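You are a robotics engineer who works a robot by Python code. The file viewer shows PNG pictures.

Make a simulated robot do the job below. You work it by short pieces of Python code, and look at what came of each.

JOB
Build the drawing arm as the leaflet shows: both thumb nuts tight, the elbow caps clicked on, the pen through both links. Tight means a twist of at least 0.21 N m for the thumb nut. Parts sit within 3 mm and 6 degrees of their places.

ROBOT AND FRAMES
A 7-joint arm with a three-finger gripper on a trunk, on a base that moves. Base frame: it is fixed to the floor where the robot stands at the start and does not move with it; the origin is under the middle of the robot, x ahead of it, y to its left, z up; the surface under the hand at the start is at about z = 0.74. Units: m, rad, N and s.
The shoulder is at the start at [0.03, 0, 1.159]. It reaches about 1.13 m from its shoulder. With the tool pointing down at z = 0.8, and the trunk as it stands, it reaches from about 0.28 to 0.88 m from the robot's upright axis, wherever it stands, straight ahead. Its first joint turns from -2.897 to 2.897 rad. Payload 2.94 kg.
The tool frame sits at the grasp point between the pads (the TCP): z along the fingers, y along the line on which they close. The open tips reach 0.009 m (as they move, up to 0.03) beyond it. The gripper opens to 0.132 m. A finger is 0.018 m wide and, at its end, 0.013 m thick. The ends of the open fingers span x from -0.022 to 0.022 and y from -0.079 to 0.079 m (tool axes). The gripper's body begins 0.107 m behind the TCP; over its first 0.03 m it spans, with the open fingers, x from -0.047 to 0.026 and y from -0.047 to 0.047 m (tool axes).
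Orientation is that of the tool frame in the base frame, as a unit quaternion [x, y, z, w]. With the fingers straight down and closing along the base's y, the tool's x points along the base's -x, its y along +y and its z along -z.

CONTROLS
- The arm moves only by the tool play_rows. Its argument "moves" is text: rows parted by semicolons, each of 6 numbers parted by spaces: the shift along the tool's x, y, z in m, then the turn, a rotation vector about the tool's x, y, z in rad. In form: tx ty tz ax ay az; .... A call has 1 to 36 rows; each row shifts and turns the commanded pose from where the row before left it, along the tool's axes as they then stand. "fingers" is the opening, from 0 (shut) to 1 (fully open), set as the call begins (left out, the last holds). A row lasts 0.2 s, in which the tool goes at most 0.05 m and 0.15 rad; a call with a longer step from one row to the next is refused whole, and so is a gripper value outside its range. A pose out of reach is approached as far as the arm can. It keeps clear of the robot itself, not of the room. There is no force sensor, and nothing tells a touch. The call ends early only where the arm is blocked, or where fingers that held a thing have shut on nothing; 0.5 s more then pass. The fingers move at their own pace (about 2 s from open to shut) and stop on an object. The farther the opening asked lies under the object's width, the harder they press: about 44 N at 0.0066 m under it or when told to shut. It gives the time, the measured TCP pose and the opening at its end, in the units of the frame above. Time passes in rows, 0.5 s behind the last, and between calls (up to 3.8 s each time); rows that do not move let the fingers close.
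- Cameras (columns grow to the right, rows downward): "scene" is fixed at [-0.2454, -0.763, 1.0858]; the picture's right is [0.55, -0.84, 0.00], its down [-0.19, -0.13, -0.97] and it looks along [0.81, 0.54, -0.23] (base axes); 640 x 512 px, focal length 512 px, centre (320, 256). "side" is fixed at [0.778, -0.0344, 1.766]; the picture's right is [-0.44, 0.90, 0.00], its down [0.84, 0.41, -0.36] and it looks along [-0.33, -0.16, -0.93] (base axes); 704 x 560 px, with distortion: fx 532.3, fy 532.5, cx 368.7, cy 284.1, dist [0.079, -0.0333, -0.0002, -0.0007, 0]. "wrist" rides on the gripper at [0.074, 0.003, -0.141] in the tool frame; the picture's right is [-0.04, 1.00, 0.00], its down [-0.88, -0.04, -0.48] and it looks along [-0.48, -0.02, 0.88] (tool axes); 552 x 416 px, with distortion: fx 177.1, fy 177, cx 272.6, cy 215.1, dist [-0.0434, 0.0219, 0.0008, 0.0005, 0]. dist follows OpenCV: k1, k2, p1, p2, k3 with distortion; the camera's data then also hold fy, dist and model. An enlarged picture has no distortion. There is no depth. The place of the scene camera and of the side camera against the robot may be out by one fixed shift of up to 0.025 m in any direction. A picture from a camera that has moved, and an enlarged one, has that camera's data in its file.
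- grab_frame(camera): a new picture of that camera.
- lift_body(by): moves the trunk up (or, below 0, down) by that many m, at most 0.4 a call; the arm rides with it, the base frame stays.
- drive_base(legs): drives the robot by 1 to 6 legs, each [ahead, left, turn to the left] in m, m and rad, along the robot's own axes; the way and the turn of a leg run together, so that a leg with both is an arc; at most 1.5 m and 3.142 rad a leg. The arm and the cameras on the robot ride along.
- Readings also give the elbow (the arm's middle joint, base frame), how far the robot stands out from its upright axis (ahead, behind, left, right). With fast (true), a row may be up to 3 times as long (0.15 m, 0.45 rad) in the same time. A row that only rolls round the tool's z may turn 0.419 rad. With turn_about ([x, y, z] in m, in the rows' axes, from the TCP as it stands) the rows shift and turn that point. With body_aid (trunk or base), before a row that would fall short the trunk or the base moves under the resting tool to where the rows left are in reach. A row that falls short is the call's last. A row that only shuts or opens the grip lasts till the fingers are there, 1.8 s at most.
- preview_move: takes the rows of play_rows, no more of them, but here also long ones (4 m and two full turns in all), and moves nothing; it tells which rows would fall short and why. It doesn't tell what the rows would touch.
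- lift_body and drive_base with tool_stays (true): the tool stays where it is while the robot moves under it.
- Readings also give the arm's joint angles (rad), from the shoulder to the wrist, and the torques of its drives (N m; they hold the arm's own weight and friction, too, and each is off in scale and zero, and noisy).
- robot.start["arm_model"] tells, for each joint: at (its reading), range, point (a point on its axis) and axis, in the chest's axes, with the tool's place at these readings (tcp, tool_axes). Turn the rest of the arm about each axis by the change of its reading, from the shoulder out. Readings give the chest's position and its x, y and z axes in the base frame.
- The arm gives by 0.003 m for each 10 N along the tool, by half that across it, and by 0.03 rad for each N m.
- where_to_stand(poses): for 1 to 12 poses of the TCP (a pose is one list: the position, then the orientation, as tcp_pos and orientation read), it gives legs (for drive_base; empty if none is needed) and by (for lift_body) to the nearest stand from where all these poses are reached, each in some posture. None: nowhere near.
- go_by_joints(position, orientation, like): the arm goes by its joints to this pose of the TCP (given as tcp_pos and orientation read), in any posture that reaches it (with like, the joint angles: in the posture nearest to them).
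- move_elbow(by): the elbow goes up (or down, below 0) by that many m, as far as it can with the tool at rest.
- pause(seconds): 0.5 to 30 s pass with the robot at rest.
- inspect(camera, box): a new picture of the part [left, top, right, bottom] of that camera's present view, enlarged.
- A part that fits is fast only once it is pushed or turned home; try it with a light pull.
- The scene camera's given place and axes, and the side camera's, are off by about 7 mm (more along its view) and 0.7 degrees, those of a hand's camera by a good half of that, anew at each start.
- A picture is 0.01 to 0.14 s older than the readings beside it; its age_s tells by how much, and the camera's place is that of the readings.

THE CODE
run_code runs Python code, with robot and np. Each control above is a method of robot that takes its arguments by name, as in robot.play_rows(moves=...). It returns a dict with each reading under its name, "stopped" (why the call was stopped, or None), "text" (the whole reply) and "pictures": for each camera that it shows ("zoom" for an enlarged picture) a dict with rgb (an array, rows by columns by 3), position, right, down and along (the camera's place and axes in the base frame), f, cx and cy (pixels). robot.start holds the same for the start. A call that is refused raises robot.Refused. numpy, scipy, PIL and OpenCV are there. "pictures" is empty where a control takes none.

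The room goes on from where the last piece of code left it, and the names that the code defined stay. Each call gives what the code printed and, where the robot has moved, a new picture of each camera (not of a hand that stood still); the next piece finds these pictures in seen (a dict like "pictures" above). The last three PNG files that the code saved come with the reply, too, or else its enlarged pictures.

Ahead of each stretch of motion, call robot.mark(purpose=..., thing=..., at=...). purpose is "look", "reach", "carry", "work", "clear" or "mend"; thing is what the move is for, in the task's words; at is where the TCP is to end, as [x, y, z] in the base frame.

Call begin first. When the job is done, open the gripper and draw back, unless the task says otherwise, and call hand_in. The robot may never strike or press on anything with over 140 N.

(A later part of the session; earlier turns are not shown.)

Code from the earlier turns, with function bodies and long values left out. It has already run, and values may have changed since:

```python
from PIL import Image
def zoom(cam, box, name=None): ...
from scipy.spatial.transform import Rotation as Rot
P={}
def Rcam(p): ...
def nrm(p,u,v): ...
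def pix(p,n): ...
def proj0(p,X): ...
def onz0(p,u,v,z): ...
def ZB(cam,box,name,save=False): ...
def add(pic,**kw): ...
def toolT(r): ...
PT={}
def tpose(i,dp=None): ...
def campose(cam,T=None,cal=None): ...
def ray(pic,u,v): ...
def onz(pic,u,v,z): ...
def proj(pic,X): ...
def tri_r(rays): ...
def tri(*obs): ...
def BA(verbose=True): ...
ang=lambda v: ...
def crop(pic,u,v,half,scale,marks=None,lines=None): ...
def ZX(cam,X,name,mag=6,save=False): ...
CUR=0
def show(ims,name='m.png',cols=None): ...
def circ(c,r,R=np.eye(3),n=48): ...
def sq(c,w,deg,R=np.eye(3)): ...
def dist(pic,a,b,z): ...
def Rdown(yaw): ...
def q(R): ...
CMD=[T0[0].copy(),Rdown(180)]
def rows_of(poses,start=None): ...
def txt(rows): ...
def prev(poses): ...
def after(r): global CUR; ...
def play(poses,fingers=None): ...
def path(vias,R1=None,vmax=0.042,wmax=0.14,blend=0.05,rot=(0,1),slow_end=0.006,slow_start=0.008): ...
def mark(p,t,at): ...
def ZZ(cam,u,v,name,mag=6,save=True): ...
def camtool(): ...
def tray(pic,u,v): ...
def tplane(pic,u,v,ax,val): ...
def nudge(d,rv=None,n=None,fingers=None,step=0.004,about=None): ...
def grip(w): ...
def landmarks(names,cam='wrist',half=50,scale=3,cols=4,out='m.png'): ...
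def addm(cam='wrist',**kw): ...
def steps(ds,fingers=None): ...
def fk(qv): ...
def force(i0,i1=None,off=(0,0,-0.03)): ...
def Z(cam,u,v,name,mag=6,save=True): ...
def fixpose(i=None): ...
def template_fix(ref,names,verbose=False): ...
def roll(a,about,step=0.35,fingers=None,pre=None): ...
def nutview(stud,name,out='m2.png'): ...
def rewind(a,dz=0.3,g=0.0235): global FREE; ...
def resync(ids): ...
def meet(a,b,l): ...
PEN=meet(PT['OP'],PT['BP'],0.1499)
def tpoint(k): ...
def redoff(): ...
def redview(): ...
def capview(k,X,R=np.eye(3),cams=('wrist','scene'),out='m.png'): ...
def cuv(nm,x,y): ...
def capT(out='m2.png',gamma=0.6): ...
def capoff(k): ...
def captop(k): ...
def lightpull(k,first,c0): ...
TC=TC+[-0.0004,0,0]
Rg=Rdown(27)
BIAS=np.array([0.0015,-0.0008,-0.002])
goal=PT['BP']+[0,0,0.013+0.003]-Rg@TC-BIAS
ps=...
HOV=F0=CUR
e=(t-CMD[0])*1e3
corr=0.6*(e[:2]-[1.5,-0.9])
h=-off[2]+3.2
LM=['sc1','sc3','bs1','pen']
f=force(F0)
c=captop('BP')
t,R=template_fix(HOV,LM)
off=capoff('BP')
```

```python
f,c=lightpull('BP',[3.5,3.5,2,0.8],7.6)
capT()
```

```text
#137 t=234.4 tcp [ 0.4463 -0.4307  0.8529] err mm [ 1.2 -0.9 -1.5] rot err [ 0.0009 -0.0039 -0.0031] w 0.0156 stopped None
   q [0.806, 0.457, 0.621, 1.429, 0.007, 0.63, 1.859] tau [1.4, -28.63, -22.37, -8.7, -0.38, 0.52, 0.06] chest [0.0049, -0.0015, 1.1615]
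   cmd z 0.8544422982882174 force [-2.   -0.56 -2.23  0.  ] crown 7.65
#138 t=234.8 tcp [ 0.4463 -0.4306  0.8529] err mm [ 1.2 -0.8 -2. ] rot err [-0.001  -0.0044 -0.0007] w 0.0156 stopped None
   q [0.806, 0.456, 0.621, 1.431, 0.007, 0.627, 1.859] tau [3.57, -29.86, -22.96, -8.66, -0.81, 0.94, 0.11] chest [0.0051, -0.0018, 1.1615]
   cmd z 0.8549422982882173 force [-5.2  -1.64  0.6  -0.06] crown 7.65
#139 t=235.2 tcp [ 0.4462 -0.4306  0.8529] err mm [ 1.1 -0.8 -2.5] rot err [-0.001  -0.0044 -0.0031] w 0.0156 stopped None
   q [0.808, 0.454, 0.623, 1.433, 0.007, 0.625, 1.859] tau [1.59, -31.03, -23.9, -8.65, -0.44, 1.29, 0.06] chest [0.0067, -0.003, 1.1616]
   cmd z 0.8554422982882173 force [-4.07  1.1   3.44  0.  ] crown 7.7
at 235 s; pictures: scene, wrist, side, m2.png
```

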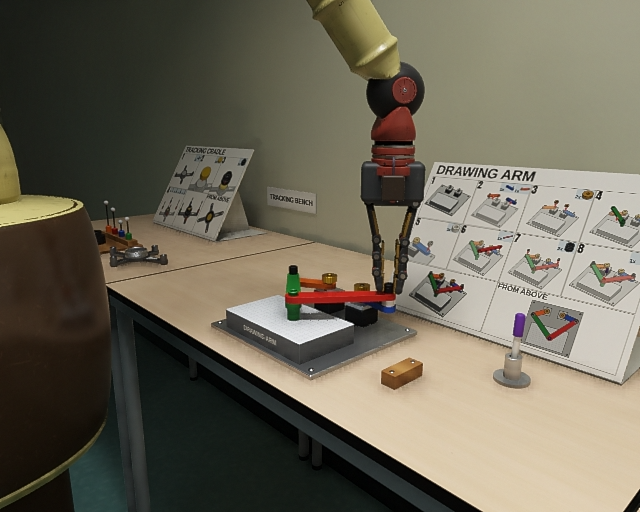

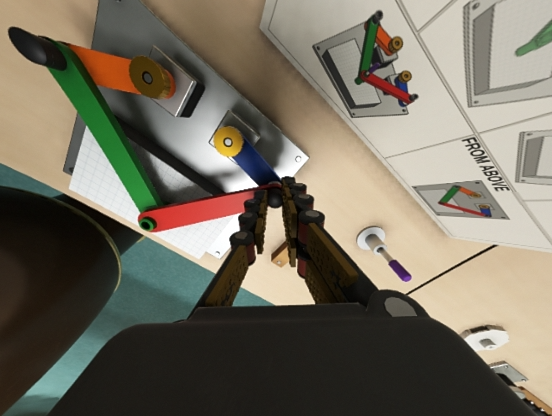

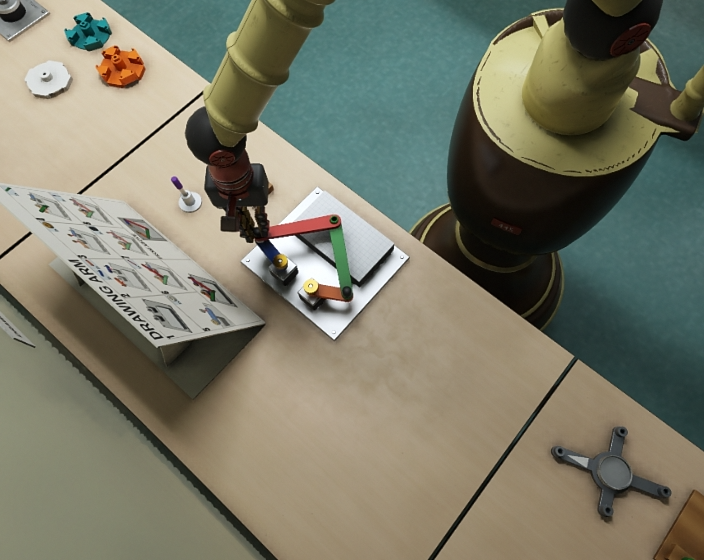

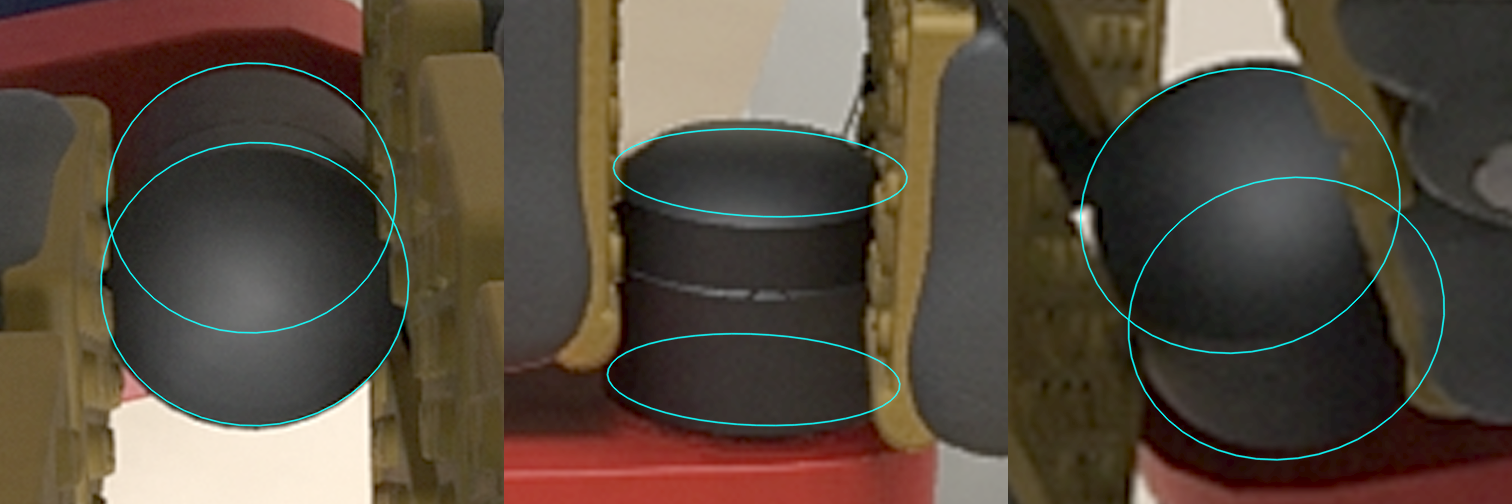

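```python
mark('clear','elbow cap',CMD[0]+[0,0,0.04])
r=steps([[0.2,0,-1.2]],0.036/0.132)
if r['gripper_width']<0.028: grip(0.036)
print('crown',captop('BP'))
X=PT['pen']; ims=[]
for c,h in(('scene',250),('side',125),('wrist',200)):
    nm='pen_'+c; ZX(c,X-[0,0,0.045],nm); u,v=np.round(proj(nm,X-[0,0,0.04])[0]); P[nm]['crop']=(u-h,v-h,250/h,len(ims),0,500)
    ims.append(crop(nm,u,v,h,250/h,lines=[proj(nm,circ(X-[0,0,z],rr)) for z,rr in((0,.005),(.03,.007),(.06,.0045))]))
show(ims); print(X)
```

```text
#140 t=236.1 tcp [ 0.4438 -0.431   0.853 ] err mm [-1.5 -1.2 -1.2] rot err [ 0.0009 -0.0039 -0.0031] w 0.0357 stopped None
   q [0.806, 0.454, 0.623, 1.433, 0.005, 0.627, 1.861] tau [-0.15, -29.52, -24.27, -10.27, -0.09, 0.34, 0.09] chest [0.0049, -0.0032, 1.1631]
crown 7.7
[ 0.4187 -0.6337  0.834 ]
at 236 s; pictures: scene, wrist, side, m.png
```

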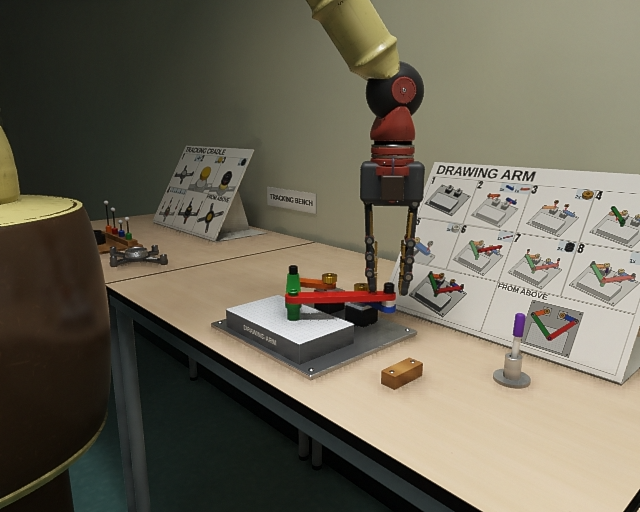

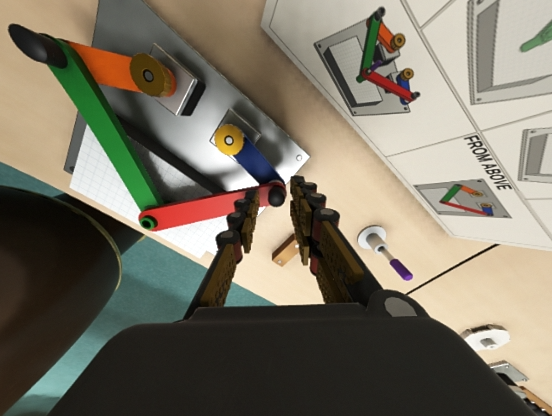

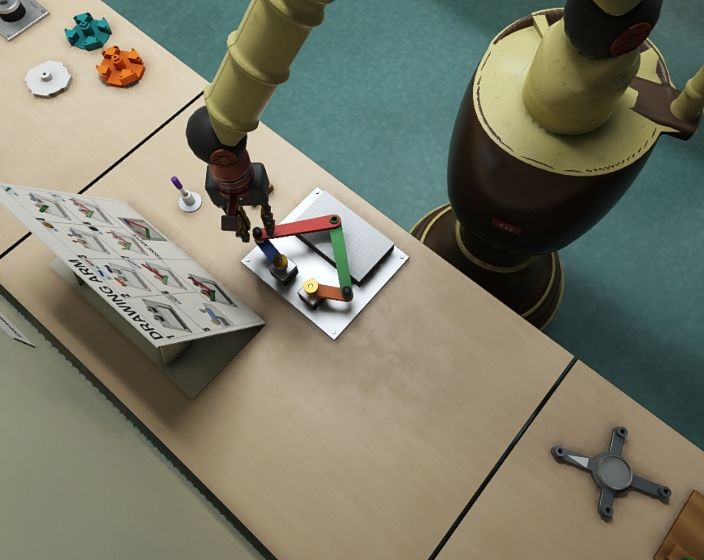

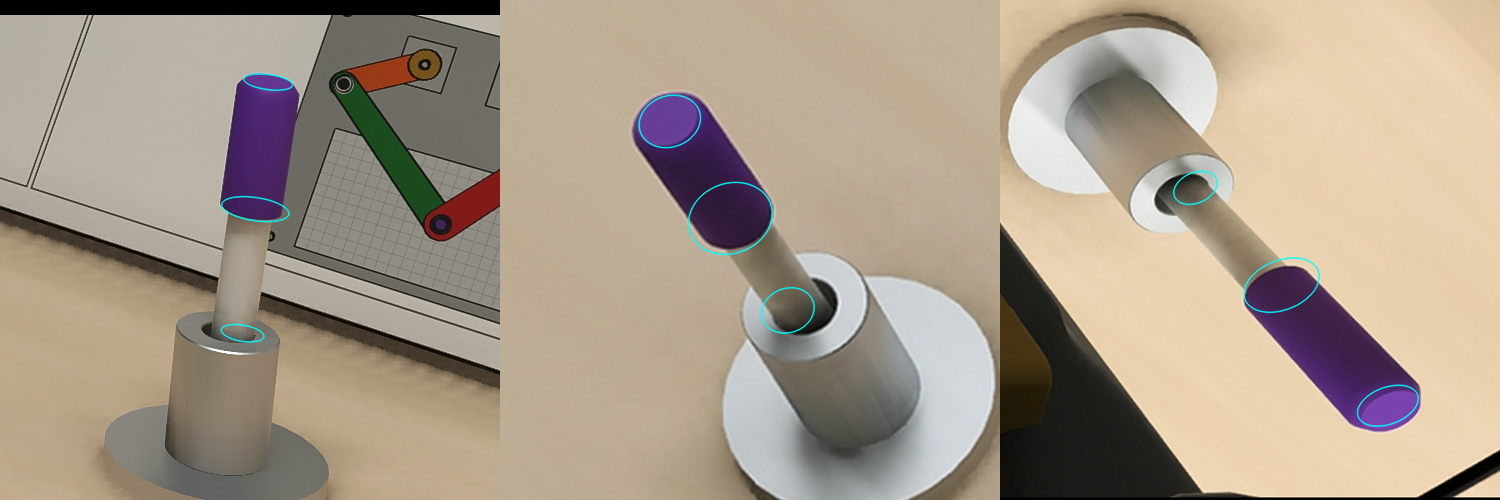

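```python
HC,e=tri(cuv('pen_scene',228,332),cuv('pen_side',804,305)); print(HC,e)
SH,e=tri(cuv('pen_scene',234,330),cuv('pen_side',798,304)); print(SH,e)
lean=PT['pen']-HC; print(lean,ang(lean))
py=float(np.clip(ang(lean)+90,15,60)); BIAS=np.array([0.0015,-0.0015,-0.002])
goal=np.r_[HC[:2],0.872]-BIAS
mark('reach','pen',np.r_[HC[:2],0.839])
ps=path([CMD[0]+[0,0,0.05],np.r_[goal[:2],0.905],goal],Rdown(py),blend=0.025,rot=(0.12,0.88),slow_start=0.006); print(len(ps))
prev(ps)
r=play(ps)
landmarks(['pen','bs1','bs2','sc3'])
print('crown',captop('BP'),captop('OP'))
ZX('scene',PT['pen']-[0,0,0.02],'c31',5,True);ZX('scene',[0.42,-0.33,0.81],'c25',4.2,True);
```

```text
[ 0.4167 -0.6312  0.7744] [0.0002 0.0002]
[ 0.4172 -0.6322  0.7749] [0. 0.]
[ 0.002  -0.0025  0.0596] -51.360508898063735
10
every row is in reach
#141 t=238.5 tcp [ 0.4163 -0.6303  0.8723] err mm [ 1.1 -0.6 -1.7] rot err [ 0.0007 -0.0019  0.0026] w 0.0357 stopped None
   q [1.025, 0.78, 0.417, 1.031, 0.0, 0.906, 1.44] tau [0.19, -37.78, -26.5, -11.98, -0.08, 0.21, 0.11] chest [0.0053, -0.0047, 1.1622]
crown 7.65 7.6
at 238 s; pictures: scene, wrist, side, m.png, c31.png, c25.png
```

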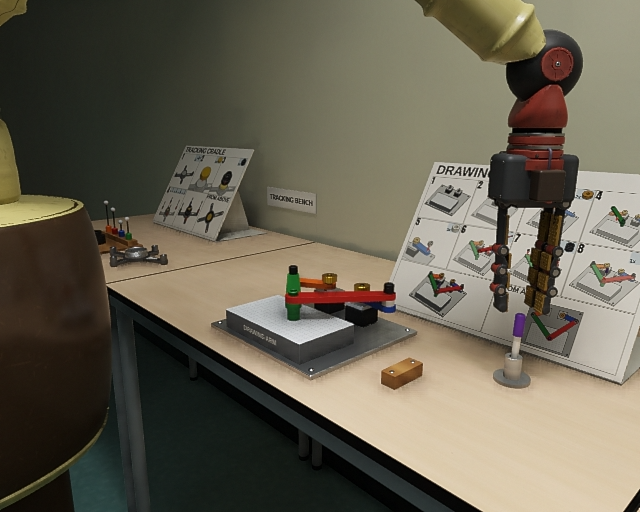

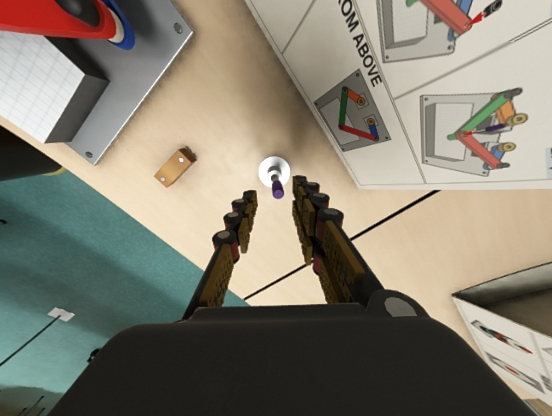

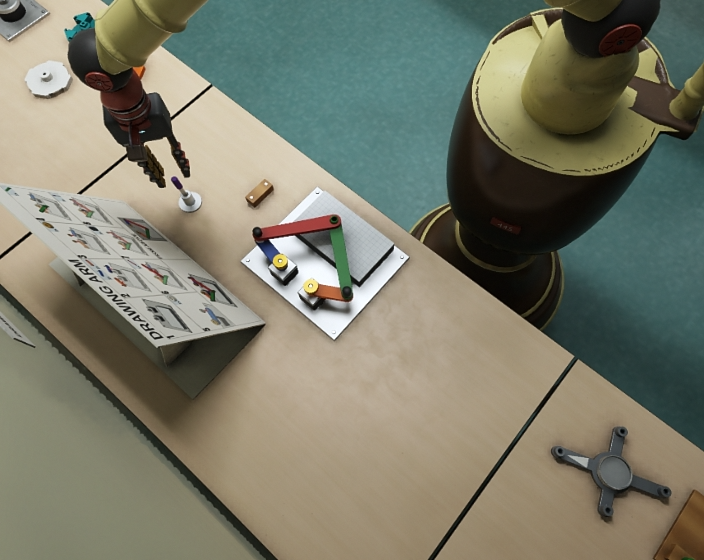

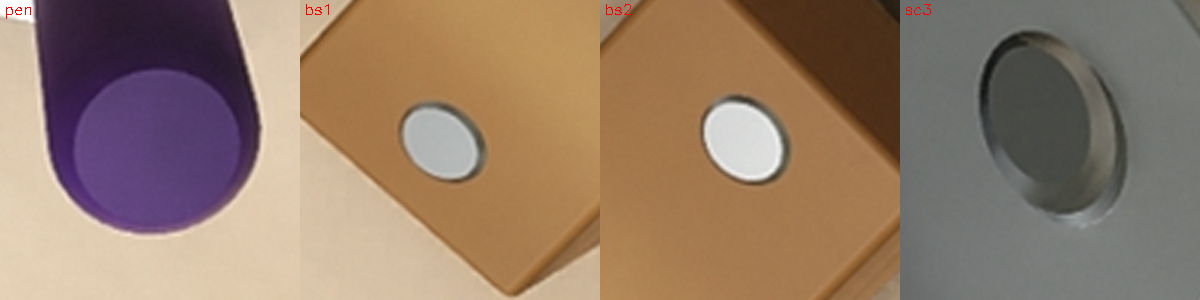

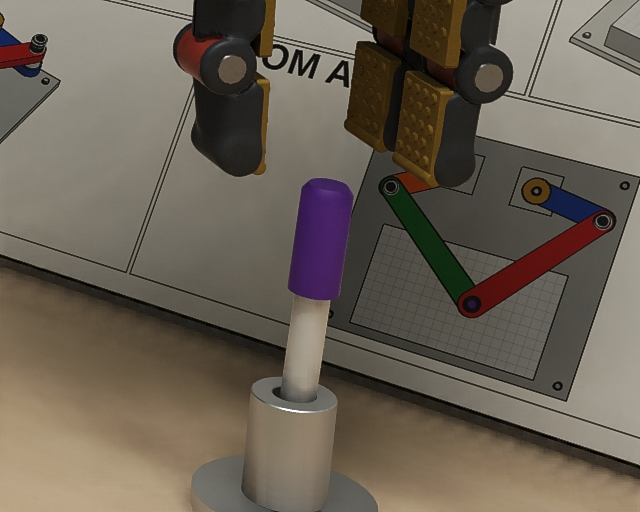

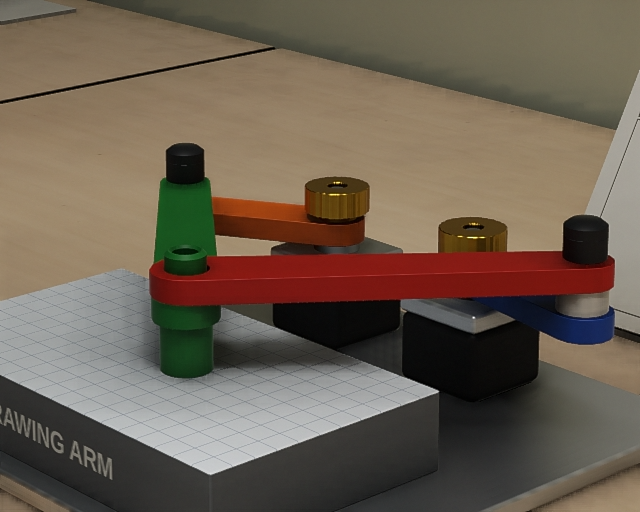

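```python
addm(pen=(157,149),bs1=(440,143),bs2=(742,142),sc3=(1039,115)); t,R=fixpose()
d=np.r_[HC[:2],0.839]-t-R@np.array([0.0003,0.0011,0.04])*[1,1,0]+[-0.0002,0.0003,0]; print(d); assert np.abs(d[:2]).max()<0.004
nudge(d,step=0.008)
r=grip(0); print(force(CUR-1))
ZX('scene',PT['pen']-[0,0,0.03],'c31',5,True);ZX('wrist',PT['pen']-[0,0,0.03],'w31',6,True);ZX('side',PT['pen']-[0,0,0.03],'s31',6,True);
```

```text
pose fix [-0.0006 -0.0001 -0.0014 -0.0012  0.0008  0.0014] res [-0.4 -0.5  0.   0.4  0.2  0.2  0.1  0. ]
[-0.0001  0.0002 -0.0319]
#142 t=239.8 tcp [ 0.4144 -0.6303  0.8401] err mm [-0.7 -0.8 -2. ] rot err [ 0.0025 -0.0012  0.0026] w 0.0357 stopped None
   q [1.023, 0.82, 0.431, 1.018, 0.0, 0.867, 1.44] tau [0.49, -38.34, -26.49, -11.7, -0.02, 0.2, 0.08] chest [0.0053, -0.0047, 1.1622]
#143 t=241.1 tcp [ 0.4148 -0.6312  0.8399] err mm [-0.3 -1.7 -2.2] rot err [ 0.0025 -0.0012  0.0026] w 0.0113 stopped None
   q [1.025, 0.822, 0.429, 1.014, 0.0, 0.871, 1.44] tau [0.4, -38.08, -26.79, -12.07, 0.0, 0.3, 0.07] chest [0.0053, -0.0047, 1.1622]
[0.01 0.2  0.38 0.01]
at 241 s; pictures: scene, wrist, side, c31.png, w31.png, s31.png
```

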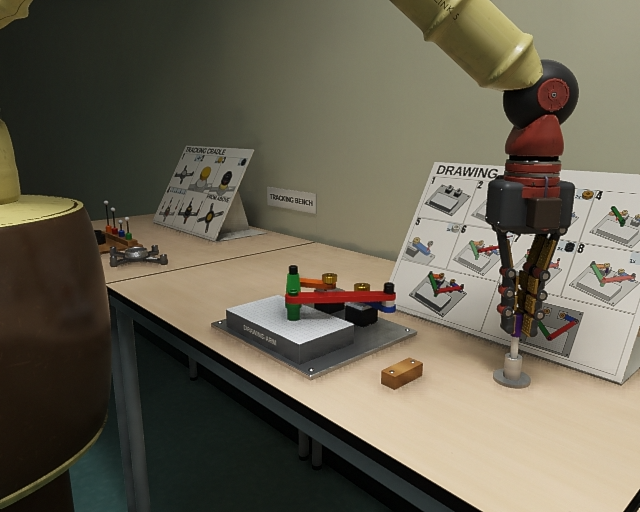

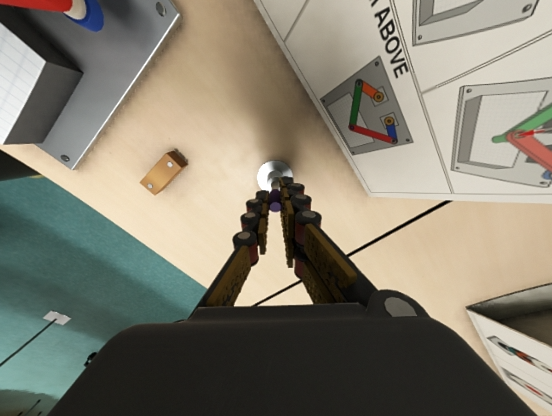

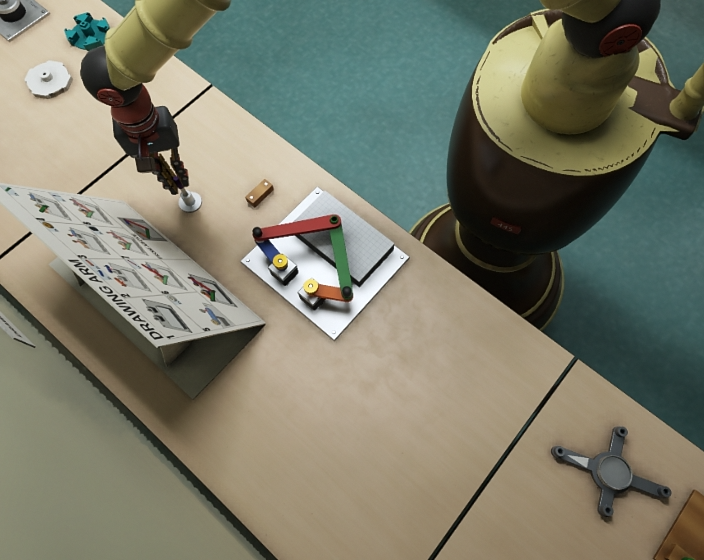

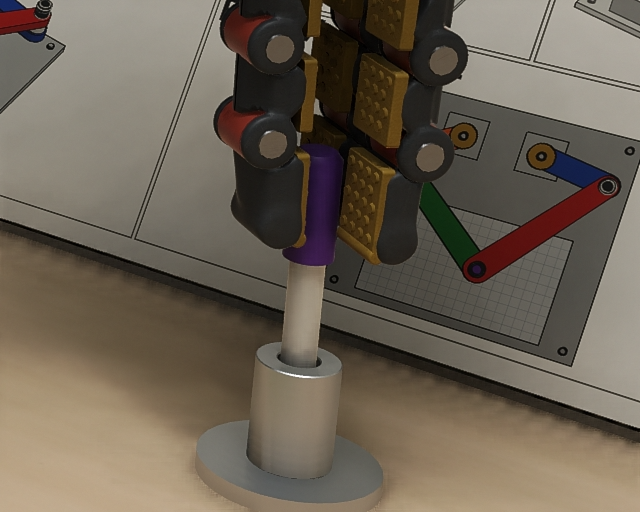

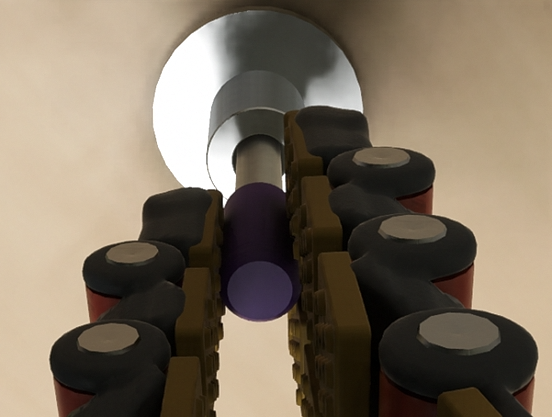

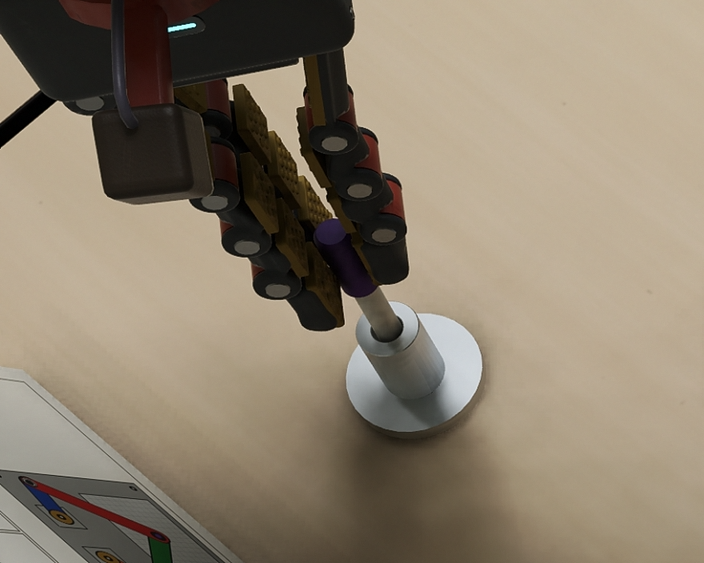

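```python
PT['GT2']=PT['GT'].copy()
landmarks(['GT2'],'scene',37,4,cols=1,out='m2.png'); a=np.array(Image.open('m2.png'))
landmarks(['GT2'],'side',37,4,cols=1,out='m2.png'); b=np.array(Image.open('m2.png')); Image.fromarray(np.hstack([a,b])).save('m2.png'); G0=CUR
Rg=Rdown(38); BIAS=np.array([0.0008,-0.0008,-0.002]); TT=np.array([0.0005,0.0012,0.099])
goal=PT['GT']+[0.0005,-0.0004,0.004]-Rg@TT-BIAS
ps=path([CMD[0]+[0,0,0.125],goal+[0,0,0.03],goal],Rg,blend=0.06,rot=(0.2,0.85),slow_start=0.003,slow_end=0.003,vmax=0.035); print(len(ps))
prev(ps)
mark('carry','pen',goal-[0,0,0.055])
r=play(ps); HOV=F0=CUR
landmarks(['sc1','sc2','sc3','sc4','bs1','bs2','GT2'])
t,R=tpose(CUR); ims=[]
for c,h in(('scene',210),('side',125),('wrist',125)):
    nm='pen2_'+c; X=t+R@[0,0,0.058]; ZX(c,X,nm); u,v=np.round(proj(nm,X)[0]); P[nm]['crop']=(u-h,v-h,250/h,len(ims),0,500)
    ims.append(crop(nm,u,v,h,250/h+1e-9))
show(ims,'m3.png')
```

```text
16
every row is in reach
#144 t=244.8 tcp [ 0.3548 -0.3117  0.9295] err mm [ 0.5 -1.7 -1.8] rot err [0.0006 0.0044 0.0075] w 0.0113 stopped None
   q [0.768, 0.037, 0.695, 1.84, 0.0, 0.571, 1.707] tau [0.09, -19.44, -21.19, -9.2, 0.01, 0.22, 0.04] chest [0.0026, -0.0016, 1.1628]
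at 245 s; pictures: scene, wrist, side, m2.png, m.png, m3.png
```

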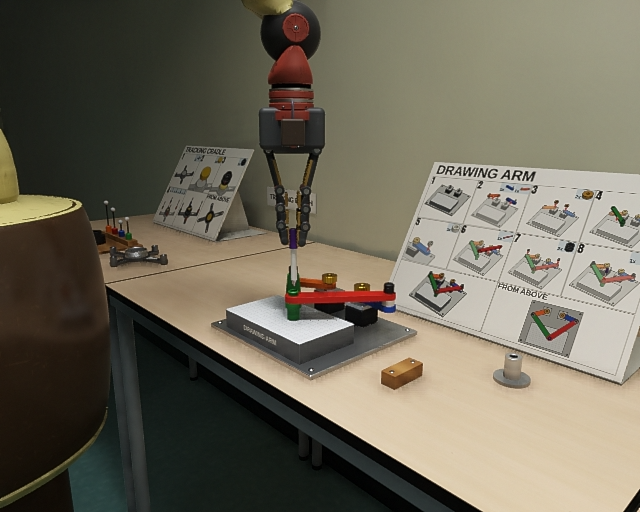

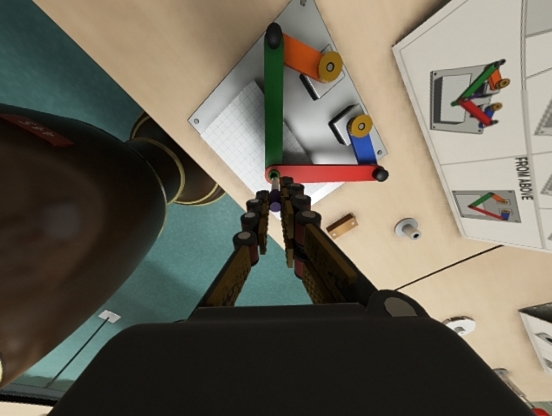

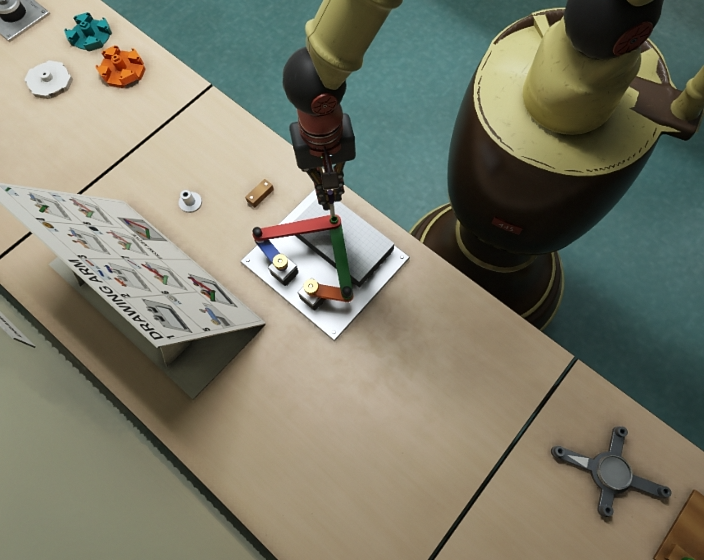

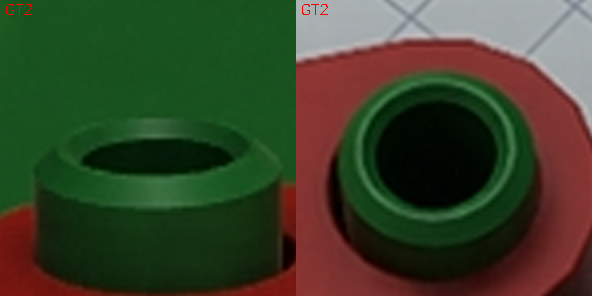

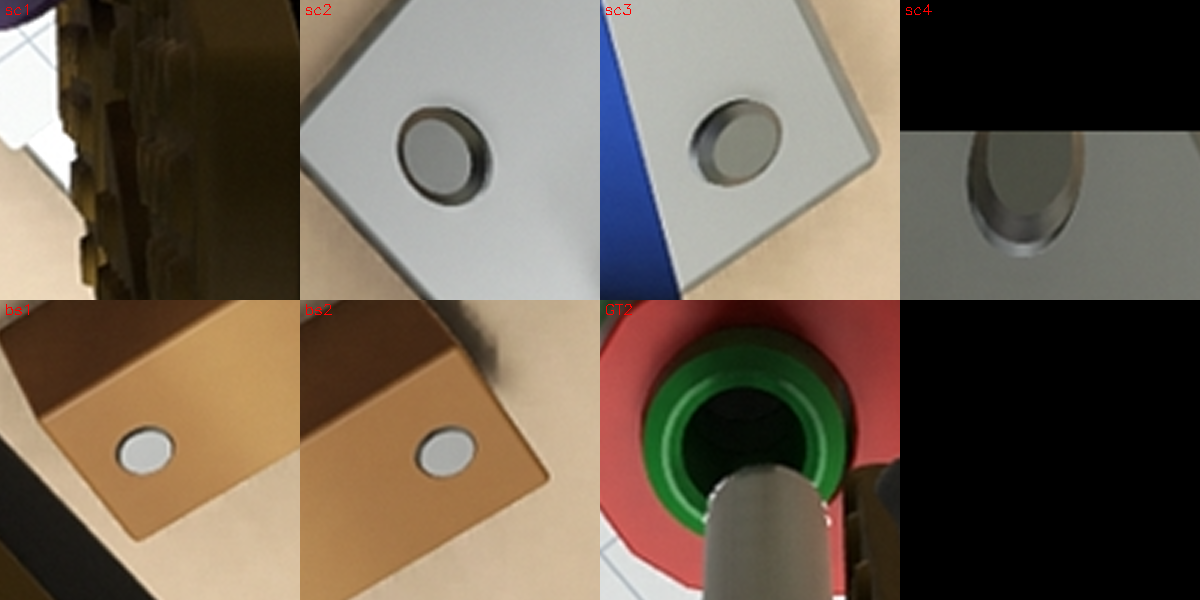

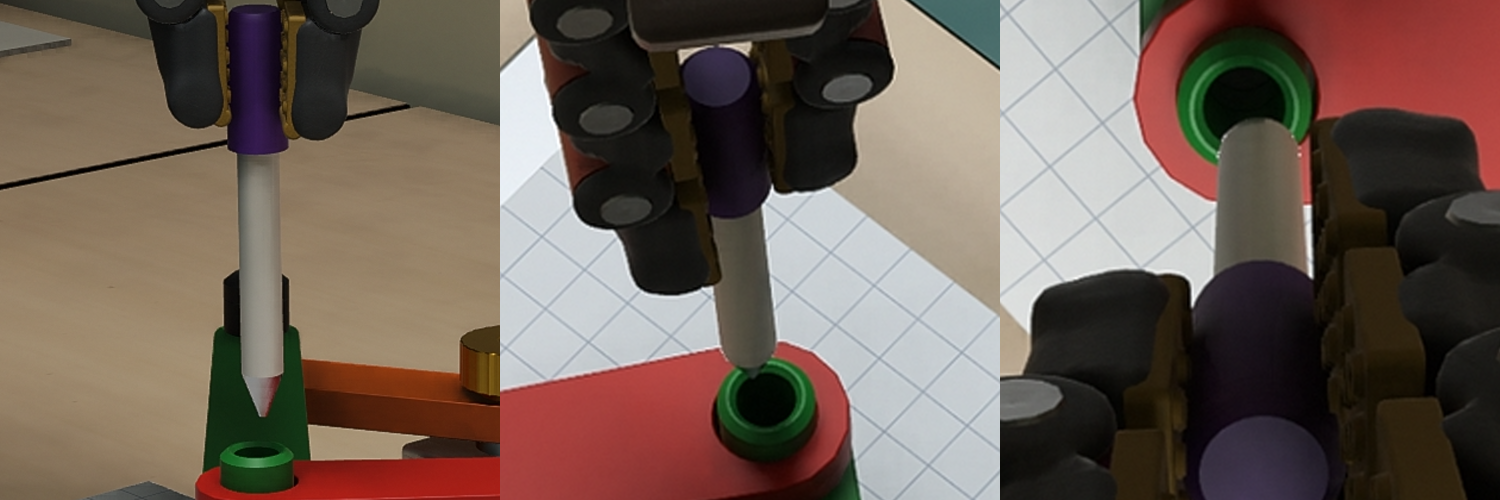

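```python
addm(sc2=(437,157),sc3=(746,142),bs1=(146,452),bs2=(447,453)); t,R=fixpose()
G2,e=tri(cuv('sc%d_GT2'%G0,158,147),cuv('si%d_GT2'%G0,436-296,150),cuv('wr%d_GT2'%CUR,744,449)); print('tube',G2,e,PEN); PT['GT2']=G2
tip,e=tri(cuv('pen2_scene',263.5,416),cuv('pen2_side',752.5,374)); print('tip',tip,e,R.T@(tip-t))
top,e=tri(cuv('pen2_scene',255,9),cuv('pen2_side',717,76),cuv('pen2_wrist',1263,474)); print('top',top,e,R.T@(top-t))
sh,e=tri(cuv('pen2_scene',262.5,373),cuv('wr%d_GT2'%CUR,768,530)); print('shoulder',sh,e,R.T@(sh-t))
print('axis',(tip-top)/np.linalg.norm(tip-top),np.linalg.norm(tip-top),'off',(G2-tip)*1e3,(G2-sh)*1e3,'err',(t-CMD[0])*1e3)
TT=R.T@(tip-t)
```

```text
pose fix [ 0.0006 -0.0007 -0.0006 -0.0001 -0.0003 -0.0026] res [ 0.  -0.7 -0.4  1.3  0.5 -0.3  0.3 -0.4]
tube [ 0.3562 -0.3113  0.8263] [0.0001 0.0002 0.0002] [ 0.3561 -0.3115]
tip [ 0.3568 -0.3129  0.8339] [0.0001 0.0001] [0.001  0.0016 0.095 ]
top [ 0.3559 -0.3127  0.9239] [0.0001 0.0003 0.0003] [0.0002 0.0005 0.005 ]
shoulder [ 0.3565 -0.3131  0.8438] [0. 0.] [0.0006 0.0015 0.0851]
axis [ 0.0104 -0.0027 -0.9999] 0.0899750657801294 off [-0.592   1.6236 -7.6214] [ -0.2212   1.8176 -17.4789] err [ 1.1497 -2.423  -2.3365]
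at 245 s; pictures: none, as the robot has not moved
```

```python
Q=Rot.from_rotvec([0.002,0.008,0]).as_matrix(); a=CMD[1]@TT
p=CMD[0]+a-Q@a+np.array([-0.0004,0.0011,0]); ps=[(p+[0,0,-z*1e-3],Q@CMD[1]) for z in(2,6,10,14,17,20,22)]
r=play(ps); f=force(F0); print(f)
LM=['sc2','sc3','bs1','bs2']; t,R=template_fix(HOV,LM,True); print('tip off',(G2-t-R@TT)*1e3)
ZX('scene',G2+[0,0,0.01],'c32',6,True);ZX('side',G2,'s32',6,True);
```

```text
#145 t=246.4 tcp [ 0.3538 -0.3108  0.9077] err mm [-0.8 -1.8 -1.6] rot err [-0.0008 -0.0055 -0.0052] w 0.0113 stopped None
   q [0.764, 0.068, 0.719, 1.829, -0.002, 0.525, 1.717] tau [-0.17, -20.52, -21.07, -8.78, 0.07, 0.24, 0.08] chest [0.0028, -0.0017, 1.1628]
[-0.01  0.49  0.81 -0.03]
sc2 0.9590267 -1 3
sc3 0.95889086 -3 3
bs1 0.97240734 -4 2
bs2 0.9648263 -3 2
pose fix [ 0.0009 -0.0001  0.0003  0.0003 -0.0002  0.0008] res [-0.3 -0.3 -0.4  0.6  0.9 -0.4  0.3 -0.2]
tip off [-0.0447  0.0505 13.3626]
at 246 s; pictures: scene, wrist, side, c32.png, s32.png
```

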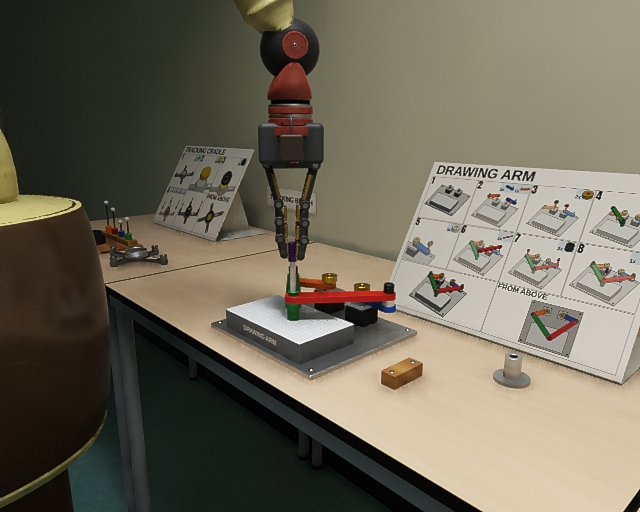

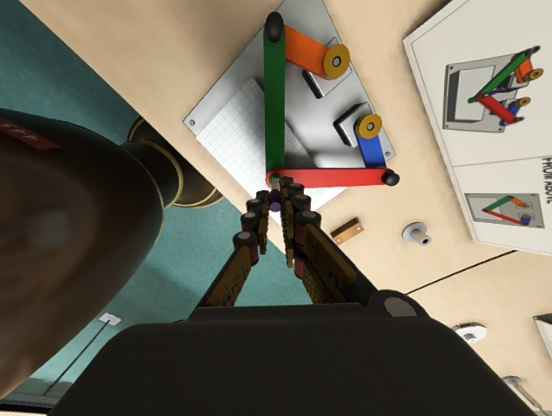

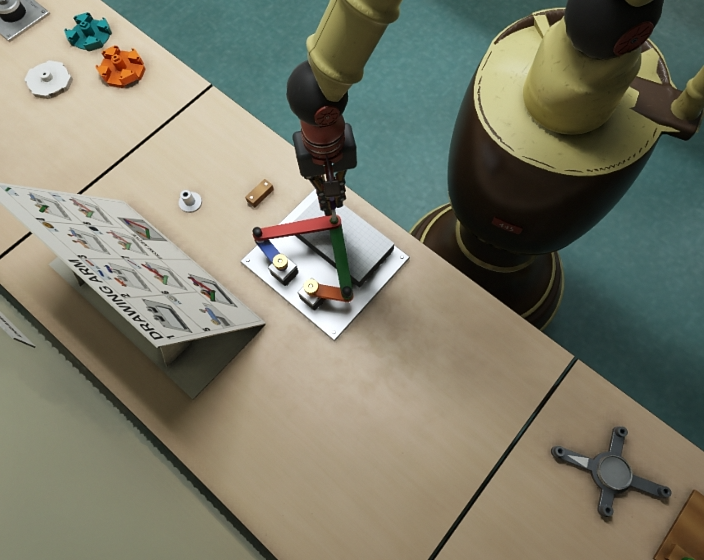

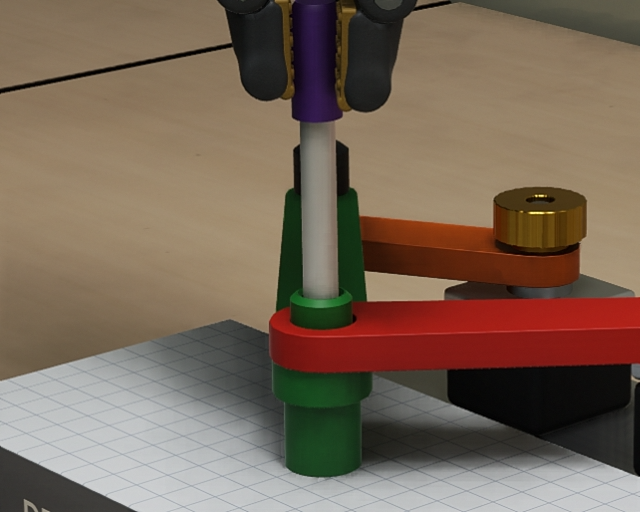

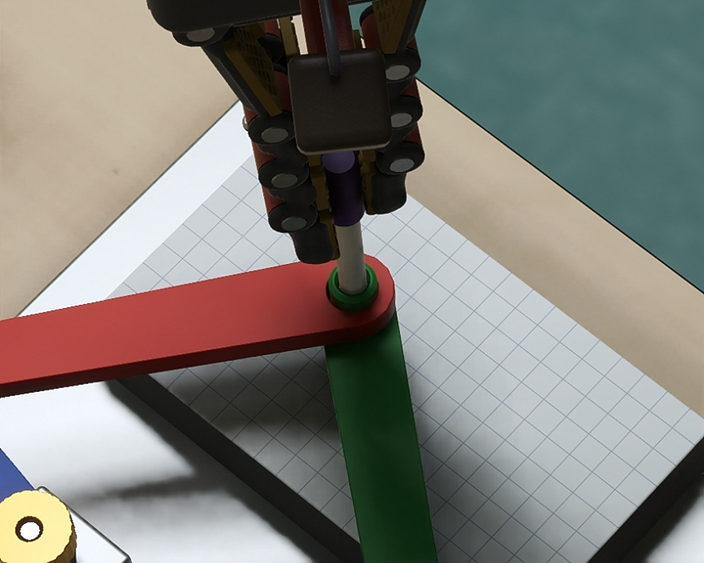

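```python
r=steps([[0,0,-3],[0,0,-5],[0,0,-6],[0,0,-6],[0,0,-6],[0,0,-4.5],[0,0,-2.7],[0,0,-1.6]]); f=force(CUR-1); print(f)
t,R=template_fix(HOV,LM,True); print('tip off',(G2-t-R@TT)*1e3,'paper',(G2[2]-PT['pa1'][2])*1e3)
ZX('scene',G2+[0,0,0.01],'c32',6,True);
```

```text
#146 t=248.2 tcp [ 0.3537 -0.3103  0.8747] err mm [-0.9 -1.3  0.2] rot err [-0.0039 -0.0086 -0.0033] w 0.0113 stopped None
   q [0.764, 0.119, 0.754, 1.81, -0.003, 0.456, 1.721] tau [0.88, -18.44, -18.92, -6.58, 0.08, 0.63, 0.04] chest [0.0029, -0.0019, 1.1628]
[-1.63  0.42 -3.81  0.  ]
sc2 0.94245917 1 3
sc3 0.8639984 2 0
bs1 0.68818855 0 2
bs2 0.9678917 1 2
pose fix [ 0.0002  0.0002 -0.0002  0.001   0.0003 -0.0008] res [-0.4 -0.5 -0.5  1.1  0.8 -0.5  0.4 -0.4]
tip off [ 0.4732 -0.5369 46.7777] paper 47.614536799187256
at 248 s; pictures: scene, wrist, side, c32.png
```

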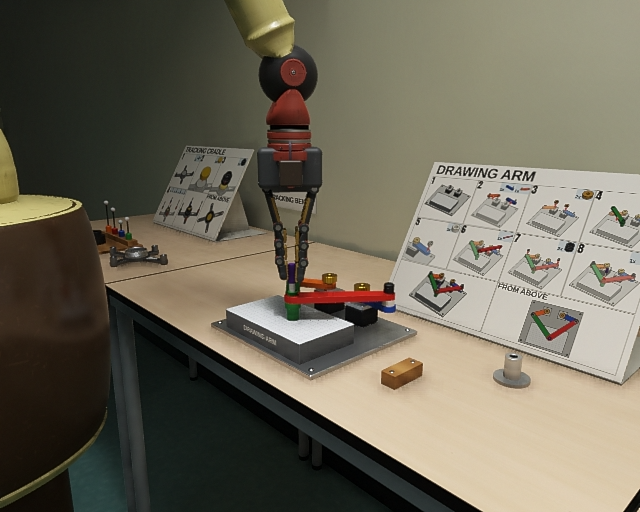

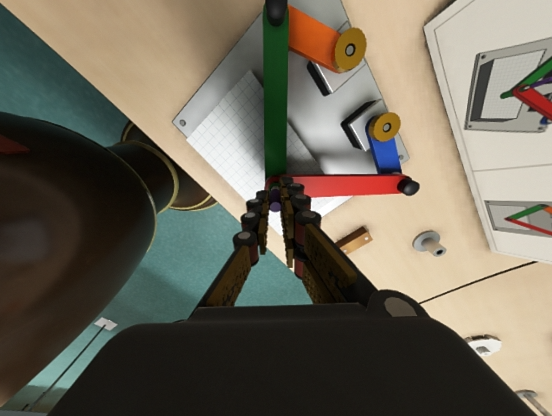

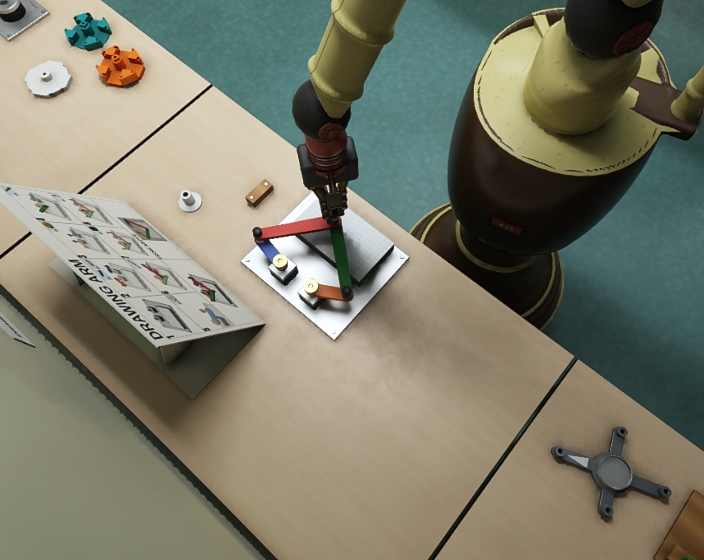

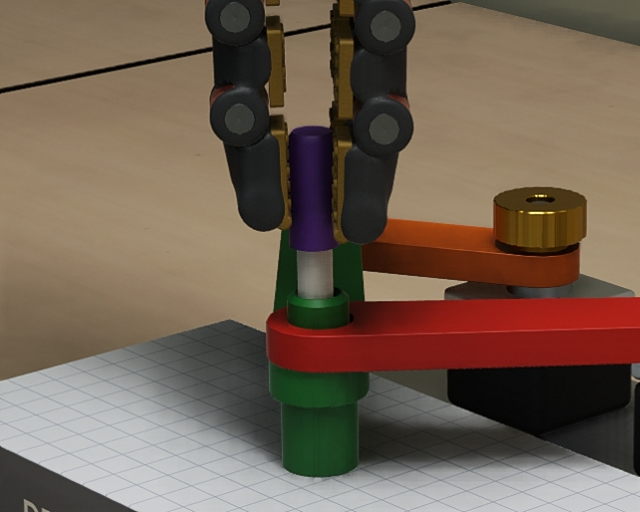

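```python
goal=CMD[0]+[0,0,0.15]
mark('clear','pen',goal)
grip(0.05)
r=play(path([goal],slow_start=0.008,slow_end=0.01),0.6)
ZX('scene',[0.42,-0.33,0.815],'f1',4,True);ZX('side',[0.42,-0.32,0.80],'f2',3.5,True)
print('crowns',captop('BP'))
PT['PT']=np.r_[G2[:2],0.869]
landmarks(['PT','GT2','studA','studB'],'scene',50,3,out='m.png'); a=np.array(Image.open('m.png'))
landmarks(['PT','GT2','OP','BP'],'side',50,3,out='m.png'); b=np.array(Image.open('m.png'))
landmarks(['PT','GT2','OP','BP'],'wrist',50,3,out='m.png'); c=np.array(Image.open('m.png')); Image.fromarray(np.vstack([a,b,c])).save('m.png')
```

```text
#147 t=249.6 tcp [ 0.3537 -0.309   0.873 ] err mm [-0.9  0.  -1.5] rot err [ 0.0055  0.0009 -0.0033] w 0.05 stopped None
   q [0.766, 0.126, 0.752, 1.803, 0.003, 0.468, 1.712] tau [0.48, -21.12, -21.22, -8.29, 0.02, 0.28, 0.07] chest [0.0028, -0.0017, 1.1628]
#148 t=251.4 tcp [ 0.3523 -0.3088  1.0213] err mm [-2.3  0.2 -3.2] rot err [-0.0008 -0.0055 -0.0033] w 0.0792 stopped None
   q [0.766, -0.077, 0.592, 1.862, 0.0, 0.766, 1.716] tau [0.49, -16.72, -21.04, -11.56, -0.04, 0.3, 0.07] chest [0.0023, -0.0001, 1.1613]
crowns 7.6
at 251 s; pictures: scene, wrist, side, f1.png, f2.png, m.png
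```

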